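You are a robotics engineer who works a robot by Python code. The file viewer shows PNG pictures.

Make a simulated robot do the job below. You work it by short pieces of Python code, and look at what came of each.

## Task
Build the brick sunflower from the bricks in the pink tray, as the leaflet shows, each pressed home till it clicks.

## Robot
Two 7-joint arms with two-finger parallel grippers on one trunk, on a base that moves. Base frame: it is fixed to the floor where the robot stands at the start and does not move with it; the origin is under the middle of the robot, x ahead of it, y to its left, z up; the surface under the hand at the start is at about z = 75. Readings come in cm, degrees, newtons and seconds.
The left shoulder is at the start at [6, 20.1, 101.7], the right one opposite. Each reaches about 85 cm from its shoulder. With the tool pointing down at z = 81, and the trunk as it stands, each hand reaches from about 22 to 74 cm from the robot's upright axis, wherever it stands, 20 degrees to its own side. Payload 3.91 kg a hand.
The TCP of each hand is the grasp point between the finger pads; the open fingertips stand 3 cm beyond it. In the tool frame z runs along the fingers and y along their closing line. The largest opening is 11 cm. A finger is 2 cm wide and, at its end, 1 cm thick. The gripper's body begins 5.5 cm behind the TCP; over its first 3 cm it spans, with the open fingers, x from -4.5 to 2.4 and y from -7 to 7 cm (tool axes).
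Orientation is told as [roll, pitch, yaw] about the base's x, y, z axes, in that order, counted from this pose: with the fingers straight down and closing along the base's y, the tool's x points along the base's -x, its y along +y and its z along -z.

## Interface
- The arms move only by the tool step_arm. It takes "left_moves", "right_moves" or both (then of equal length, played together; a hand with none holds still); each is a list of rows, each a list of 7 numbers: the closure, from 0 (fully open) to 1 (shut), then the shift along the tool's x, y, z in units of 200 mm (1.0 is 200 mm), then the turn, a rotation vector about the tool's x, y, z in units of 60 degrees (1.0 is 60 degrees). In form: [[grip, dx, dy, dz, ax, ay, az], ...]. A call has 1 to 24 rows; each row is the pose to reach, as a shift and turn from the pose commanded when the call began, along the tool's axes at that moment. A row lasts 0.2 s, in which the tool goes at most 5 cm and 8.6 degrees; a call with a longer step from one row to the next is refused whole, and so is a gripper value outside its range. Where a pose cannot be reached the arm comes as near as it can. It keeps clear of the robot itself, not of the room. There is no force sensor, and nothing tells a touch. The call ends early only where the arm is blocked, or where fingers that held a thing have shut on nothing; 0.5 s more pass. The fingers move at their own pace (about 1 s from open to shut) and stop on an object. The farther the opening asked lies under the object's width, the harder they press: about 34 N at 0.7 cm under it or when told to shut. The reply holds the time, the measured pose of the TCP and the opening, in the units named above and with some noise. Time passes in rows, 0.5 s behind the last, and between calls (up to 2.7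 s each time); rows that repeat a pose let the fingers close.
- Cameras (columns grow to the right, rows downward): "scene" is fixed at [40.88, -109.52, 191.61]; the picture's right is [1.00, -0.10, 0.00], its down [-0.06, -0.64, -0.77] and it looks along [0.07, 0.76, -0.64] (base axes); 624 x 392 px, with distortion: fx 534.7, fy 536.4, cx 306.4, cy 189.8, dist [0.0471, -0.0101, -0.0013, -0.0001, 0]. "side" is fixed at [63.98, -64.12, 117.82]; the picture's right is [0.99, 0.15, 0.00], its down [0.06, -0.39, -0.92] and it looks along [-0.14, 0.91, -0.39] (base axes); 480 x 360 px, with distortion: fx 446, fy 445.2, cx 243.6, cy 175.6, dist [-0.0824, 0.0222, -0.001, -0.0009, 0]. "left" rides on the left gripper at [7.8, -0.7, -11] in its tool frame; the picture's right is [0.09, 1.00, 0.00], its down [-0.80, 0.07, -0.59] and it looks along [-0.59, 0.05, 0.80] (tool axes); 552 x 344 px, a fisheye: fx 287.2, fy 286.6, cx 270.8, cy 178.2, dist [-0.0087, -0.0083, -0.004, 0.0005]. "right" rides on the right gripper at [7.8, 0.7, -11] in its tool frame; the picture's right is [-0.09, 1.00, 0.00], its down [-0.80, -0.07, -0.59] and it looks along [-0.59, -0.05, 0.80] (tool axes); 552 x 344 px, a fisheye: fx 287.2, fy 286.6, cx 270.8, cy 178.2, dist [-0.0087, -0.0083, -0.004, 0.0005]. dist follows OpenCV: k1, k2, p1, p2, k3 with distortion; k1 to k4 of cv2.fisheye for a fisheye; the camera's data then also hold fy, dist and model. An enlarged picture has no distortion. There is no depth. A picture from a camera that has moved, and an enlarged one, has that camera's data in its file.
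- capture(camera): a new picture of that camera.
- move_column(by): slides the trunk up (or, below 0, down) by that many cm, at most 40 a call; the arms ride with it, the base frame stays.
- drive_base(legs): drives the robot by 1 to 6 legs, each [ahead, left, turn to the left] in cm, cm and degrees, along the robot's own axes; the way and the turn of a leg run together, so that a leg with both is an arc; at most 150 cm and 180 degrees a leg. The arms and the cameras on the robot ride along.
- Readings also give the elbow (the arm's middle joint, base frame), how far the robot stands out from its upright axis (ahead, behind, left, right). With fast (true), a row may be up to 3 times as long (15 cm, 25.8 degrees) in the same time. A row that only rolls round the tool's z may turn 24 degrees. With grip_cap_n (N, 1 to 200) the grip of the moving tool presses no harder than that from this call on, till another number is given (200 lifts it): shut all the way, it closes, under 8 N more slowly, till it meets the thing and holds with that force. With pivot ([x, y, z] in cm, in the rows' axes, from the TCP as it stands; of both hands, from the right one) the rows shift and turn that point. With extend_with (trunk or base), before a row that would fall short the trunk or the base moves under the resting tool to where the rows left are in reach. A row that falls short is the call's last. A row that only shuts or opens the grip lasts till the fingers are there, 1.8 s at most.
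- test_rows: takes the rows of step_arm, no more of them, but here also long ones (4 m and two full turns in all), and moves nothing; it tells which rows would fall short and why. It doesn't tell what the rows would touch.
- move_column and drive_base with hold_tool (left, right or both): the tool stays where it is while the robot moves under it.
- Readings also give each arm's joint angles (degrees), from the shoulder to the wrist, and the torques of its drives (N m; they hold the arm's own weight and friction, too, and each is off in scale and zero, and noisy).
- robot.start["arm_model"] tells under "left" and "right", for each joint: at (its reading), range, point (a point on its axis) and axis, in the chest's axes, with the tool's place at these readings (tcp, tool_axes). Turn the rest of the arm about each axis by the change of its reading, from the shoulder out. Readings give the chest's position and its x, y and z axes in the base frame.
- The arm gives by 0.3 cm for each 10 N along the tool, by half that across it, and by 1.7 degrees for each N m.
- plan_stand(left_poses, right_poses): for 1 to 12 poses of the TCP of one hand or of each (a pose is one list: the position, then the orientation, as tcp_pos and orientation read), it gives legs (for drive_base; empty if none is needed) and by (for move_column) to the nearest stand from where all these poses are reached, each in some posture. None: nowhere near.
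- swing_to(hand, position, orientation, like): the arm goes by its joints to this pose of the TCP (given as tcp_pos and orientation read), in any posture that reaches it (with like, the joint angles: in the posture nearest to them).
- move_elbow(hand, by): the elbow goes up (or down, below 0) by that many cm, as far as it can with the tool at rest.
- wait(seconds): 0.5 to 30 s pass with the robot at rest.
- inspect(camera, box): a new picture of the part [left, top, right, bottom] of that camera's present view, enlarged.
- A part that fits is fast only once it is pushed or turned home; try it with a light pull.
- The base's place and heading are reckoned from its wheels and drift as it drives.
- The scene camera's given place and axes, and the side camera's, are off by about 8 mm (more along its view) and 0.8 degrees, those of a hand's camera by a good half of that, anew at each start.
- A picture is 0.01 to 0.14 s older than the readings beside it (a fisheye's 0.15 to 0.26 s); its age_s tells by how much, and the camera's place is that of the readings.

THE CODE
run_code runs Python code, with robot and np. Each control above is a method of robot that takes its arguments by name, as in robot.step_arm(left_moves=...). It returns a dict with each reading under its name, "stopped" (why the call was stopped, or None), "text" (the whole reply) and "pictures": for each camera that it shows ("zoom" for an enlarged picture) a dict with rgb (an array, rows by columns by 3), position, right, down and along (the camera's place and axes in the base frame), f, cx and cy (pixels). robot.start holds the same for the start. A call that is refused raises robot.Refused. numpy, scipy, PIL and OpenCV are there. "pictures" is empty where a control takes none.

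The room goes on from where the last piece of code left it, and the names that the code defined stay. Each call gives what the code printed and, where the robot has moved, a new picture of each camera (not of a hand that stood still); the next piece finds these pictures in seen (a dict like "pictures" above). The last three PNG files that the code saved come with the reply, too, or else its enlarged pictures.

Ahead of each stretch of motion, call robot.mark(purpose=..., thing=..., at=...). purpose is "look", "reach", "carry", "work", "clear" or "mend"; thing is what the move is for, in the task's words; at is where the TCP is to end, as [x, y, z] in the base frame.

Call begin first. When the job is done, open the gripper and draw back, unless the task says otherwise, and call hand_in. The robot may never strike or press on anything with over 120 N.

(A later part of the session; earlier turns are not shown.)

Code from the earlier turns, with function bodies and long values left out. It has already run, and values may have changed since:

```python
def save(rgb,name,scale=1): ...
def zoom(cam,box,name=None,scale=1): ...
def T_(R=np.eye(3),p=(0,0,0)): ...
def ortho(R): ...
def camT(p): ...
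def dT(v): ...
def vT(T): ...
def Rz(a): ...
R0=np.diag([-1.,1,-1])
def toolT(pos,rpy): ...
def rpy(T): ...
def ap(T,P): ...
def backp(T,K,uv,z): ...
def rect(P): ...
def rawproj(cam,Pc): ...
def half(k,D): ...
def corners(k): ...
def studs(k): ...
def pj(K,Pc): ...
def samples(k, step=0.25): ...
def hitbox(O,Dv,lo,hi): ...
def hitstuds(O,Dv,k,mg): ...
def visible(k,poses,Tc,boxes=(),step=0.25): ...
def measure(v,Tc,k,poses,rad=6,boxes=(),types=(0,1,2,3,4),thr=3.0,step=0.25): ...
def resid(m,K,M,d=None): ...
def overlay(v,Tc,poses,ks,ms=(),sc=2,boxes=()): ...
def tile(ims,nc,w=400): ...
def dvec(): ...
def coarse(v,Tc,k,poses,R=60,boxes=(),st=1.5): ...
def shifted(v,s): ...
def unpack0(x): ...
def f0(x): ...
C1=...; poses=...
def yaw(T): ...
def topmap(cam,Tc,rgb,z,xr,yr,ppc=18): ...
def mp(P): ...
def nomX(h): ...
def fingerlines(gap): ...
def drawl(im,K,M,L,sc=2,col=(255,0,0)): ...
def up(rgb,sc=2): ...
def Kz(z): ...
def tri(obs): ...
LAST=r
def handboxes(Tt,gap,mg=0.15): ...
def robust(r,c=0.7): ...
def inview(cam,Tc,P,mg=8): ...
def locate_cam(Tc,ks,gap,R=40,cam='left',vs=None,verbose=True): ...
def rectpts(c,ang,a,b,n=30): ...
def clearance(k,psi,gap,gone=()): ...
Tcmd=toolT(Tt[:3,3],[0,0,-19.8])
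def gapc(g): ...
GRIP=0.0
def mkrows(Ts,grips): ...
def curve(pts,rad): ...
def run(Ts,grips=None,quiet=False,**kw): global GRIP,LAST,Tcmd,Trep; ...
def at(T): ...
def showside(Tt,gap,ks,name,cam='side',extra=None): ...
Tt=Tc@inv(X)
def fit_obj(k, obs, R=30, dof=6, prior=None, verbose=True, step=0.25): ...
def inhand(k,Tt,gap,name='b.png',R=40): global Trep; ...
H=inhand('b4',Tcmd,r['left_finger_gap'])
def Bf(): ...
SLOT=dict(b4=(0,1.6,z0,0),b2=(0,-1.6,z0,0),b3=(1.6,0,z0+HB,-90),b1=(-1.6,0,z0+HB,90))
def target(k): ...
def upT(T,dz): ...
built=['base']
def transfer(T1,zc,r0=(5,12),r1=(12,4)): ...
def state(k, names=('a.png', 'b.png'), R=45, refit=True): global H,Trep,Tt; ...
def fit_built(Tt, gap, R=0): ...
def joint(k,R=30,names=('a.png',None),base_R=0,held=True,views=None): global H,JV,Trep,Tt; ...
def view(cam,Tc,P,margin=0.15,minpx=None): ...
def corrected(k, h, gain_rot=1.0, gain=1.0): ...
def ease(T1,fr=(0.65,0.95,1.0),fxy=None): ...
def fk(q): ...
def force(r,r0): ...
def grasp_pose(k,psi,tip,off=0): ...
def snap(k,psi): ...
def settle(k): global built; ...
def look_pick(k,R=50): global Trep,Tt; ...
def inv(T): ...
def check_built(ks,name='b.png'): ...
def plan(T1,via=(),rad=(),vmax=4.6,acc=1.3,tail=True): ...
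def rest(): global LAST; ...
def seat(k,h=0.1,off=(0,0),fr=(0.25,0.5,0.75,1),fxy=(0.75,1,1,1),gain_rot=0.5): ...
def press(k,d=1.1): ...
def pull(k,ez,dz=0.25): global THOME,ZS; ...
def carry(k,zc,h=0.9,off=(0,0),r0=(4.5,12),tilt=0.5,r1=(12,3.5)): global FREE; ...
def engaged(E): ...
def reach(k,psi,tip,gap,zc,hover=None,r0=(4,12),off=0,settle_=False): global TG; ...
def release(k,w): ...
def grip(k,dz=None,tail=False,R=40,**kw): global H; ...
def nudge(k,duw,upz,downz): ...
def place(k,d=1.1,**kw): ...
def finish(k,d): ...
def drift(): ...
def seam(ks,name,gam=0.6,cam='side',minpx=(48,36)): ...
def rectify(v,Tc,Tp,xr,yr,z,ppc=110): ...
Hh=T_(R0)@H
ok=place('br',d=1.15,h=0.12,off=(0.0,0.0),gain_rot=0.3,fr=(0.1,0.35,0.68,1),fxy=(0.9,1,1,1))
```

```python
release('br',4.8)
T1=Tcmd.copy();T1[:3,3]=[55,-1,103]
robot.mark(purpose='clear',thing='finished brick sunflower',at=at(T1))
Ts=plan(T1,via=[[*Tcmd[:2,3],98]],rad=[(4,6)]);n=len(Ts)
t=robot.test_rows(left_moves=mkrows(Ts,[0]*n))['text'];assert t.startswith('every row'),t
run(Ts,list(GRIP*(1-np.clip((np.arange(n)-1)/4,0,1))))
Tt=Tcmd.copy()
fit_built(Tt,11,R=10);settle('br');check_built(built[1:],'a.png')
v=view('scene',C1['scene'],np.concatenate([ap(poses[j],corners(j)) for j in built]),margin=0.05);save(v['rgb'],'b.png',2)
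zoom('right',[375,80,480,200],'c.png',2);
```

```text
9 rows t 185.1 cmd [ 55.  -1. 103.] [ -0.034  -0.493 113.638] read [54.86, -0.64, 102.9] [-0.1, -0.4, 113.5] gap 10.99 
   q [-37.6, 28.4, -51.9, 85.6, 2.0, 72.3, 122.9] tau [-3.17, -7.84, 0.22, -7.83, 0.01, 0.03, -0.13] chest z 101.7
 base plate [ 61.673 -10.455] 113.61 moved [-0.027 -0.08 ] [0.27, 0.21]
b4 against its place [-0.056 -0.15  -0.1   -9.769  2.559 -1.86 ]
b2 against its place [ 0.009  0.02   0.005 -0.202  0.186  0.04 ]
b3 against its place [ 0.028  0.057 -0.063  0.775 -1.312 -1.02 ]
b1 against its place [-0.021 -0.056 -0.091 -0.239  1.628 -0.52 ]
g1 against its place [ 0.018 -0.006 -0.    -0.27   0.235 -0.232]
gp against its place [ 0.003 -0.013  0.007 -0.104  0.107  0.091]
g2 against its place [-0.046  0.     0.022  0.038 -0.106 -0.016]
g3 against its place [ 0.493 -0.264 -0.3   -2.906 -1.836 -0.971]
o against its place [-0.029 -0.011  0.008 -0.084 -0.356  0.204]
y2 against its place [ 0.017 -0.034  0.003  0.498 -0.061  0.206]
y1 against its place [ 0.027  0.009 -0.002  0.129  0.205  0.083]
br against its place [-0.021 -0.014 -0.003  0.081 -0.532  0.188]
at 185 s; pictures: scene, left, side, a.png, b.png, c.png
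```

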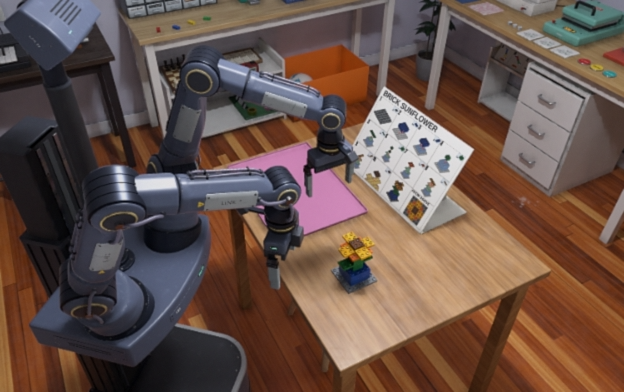

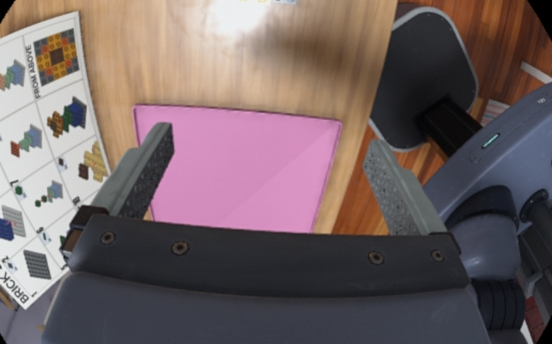

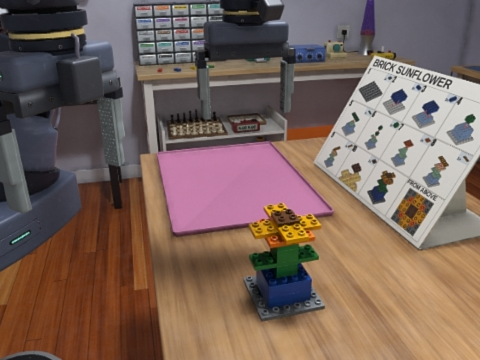

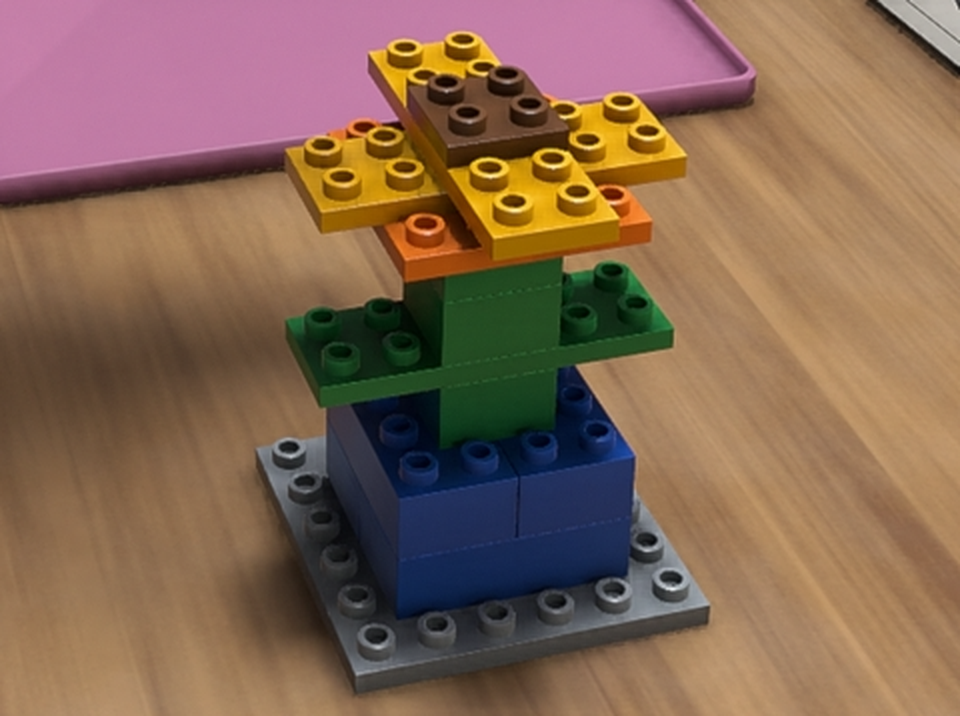

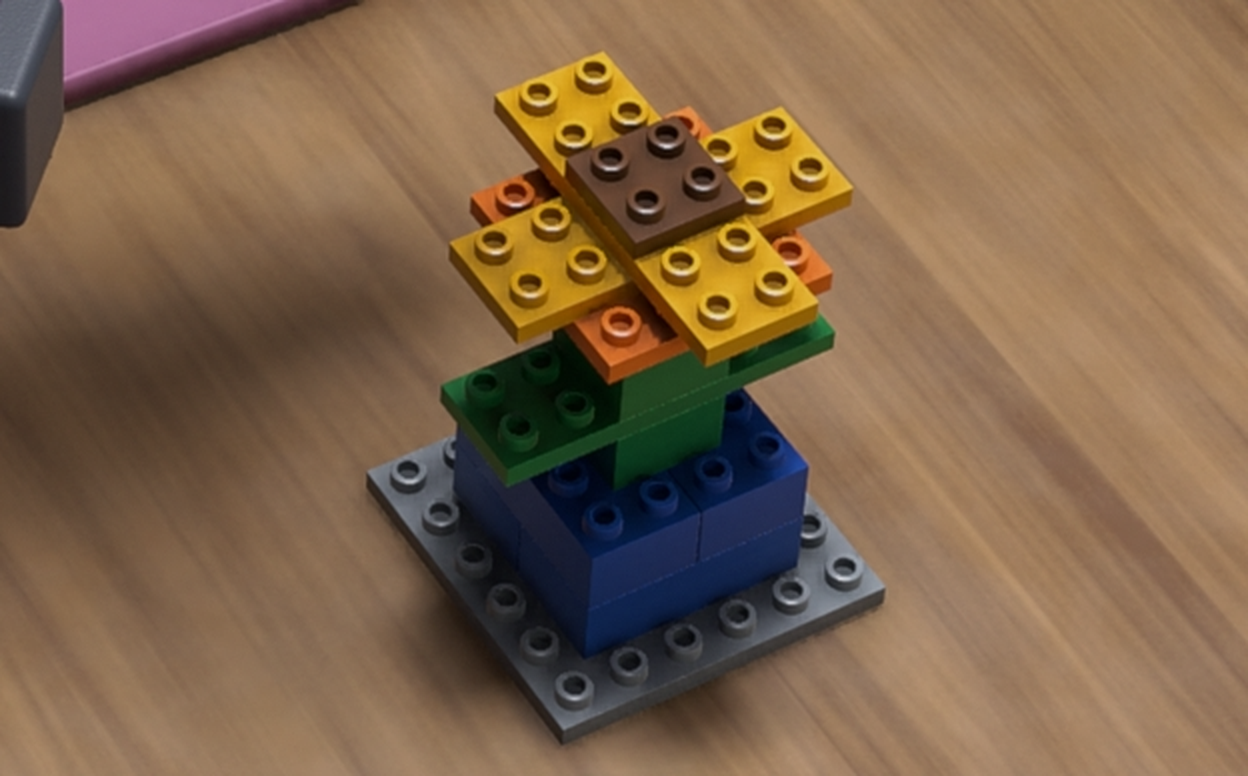

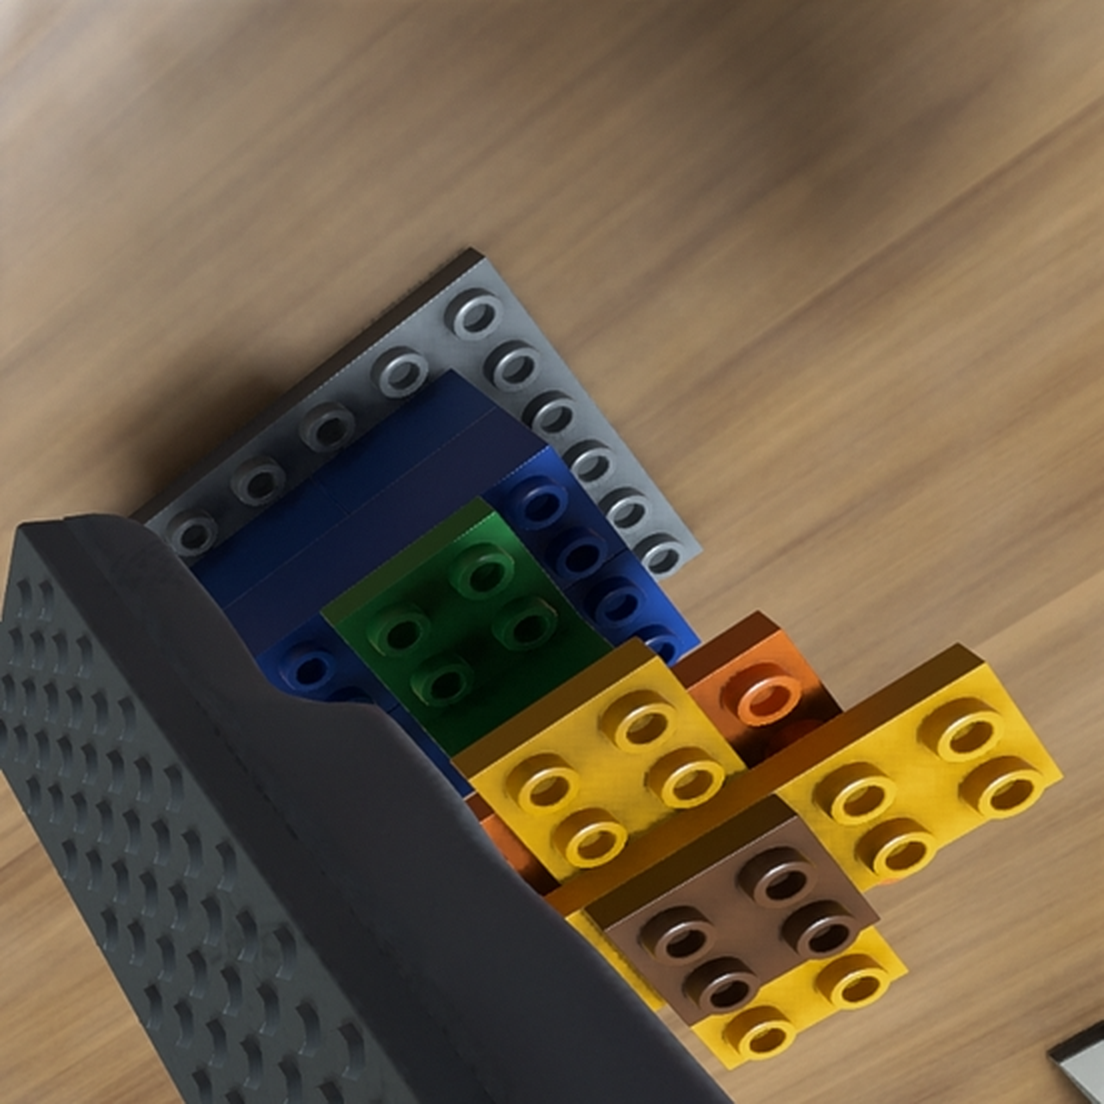

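Request:
hand_in()

```text
Handed in.
```

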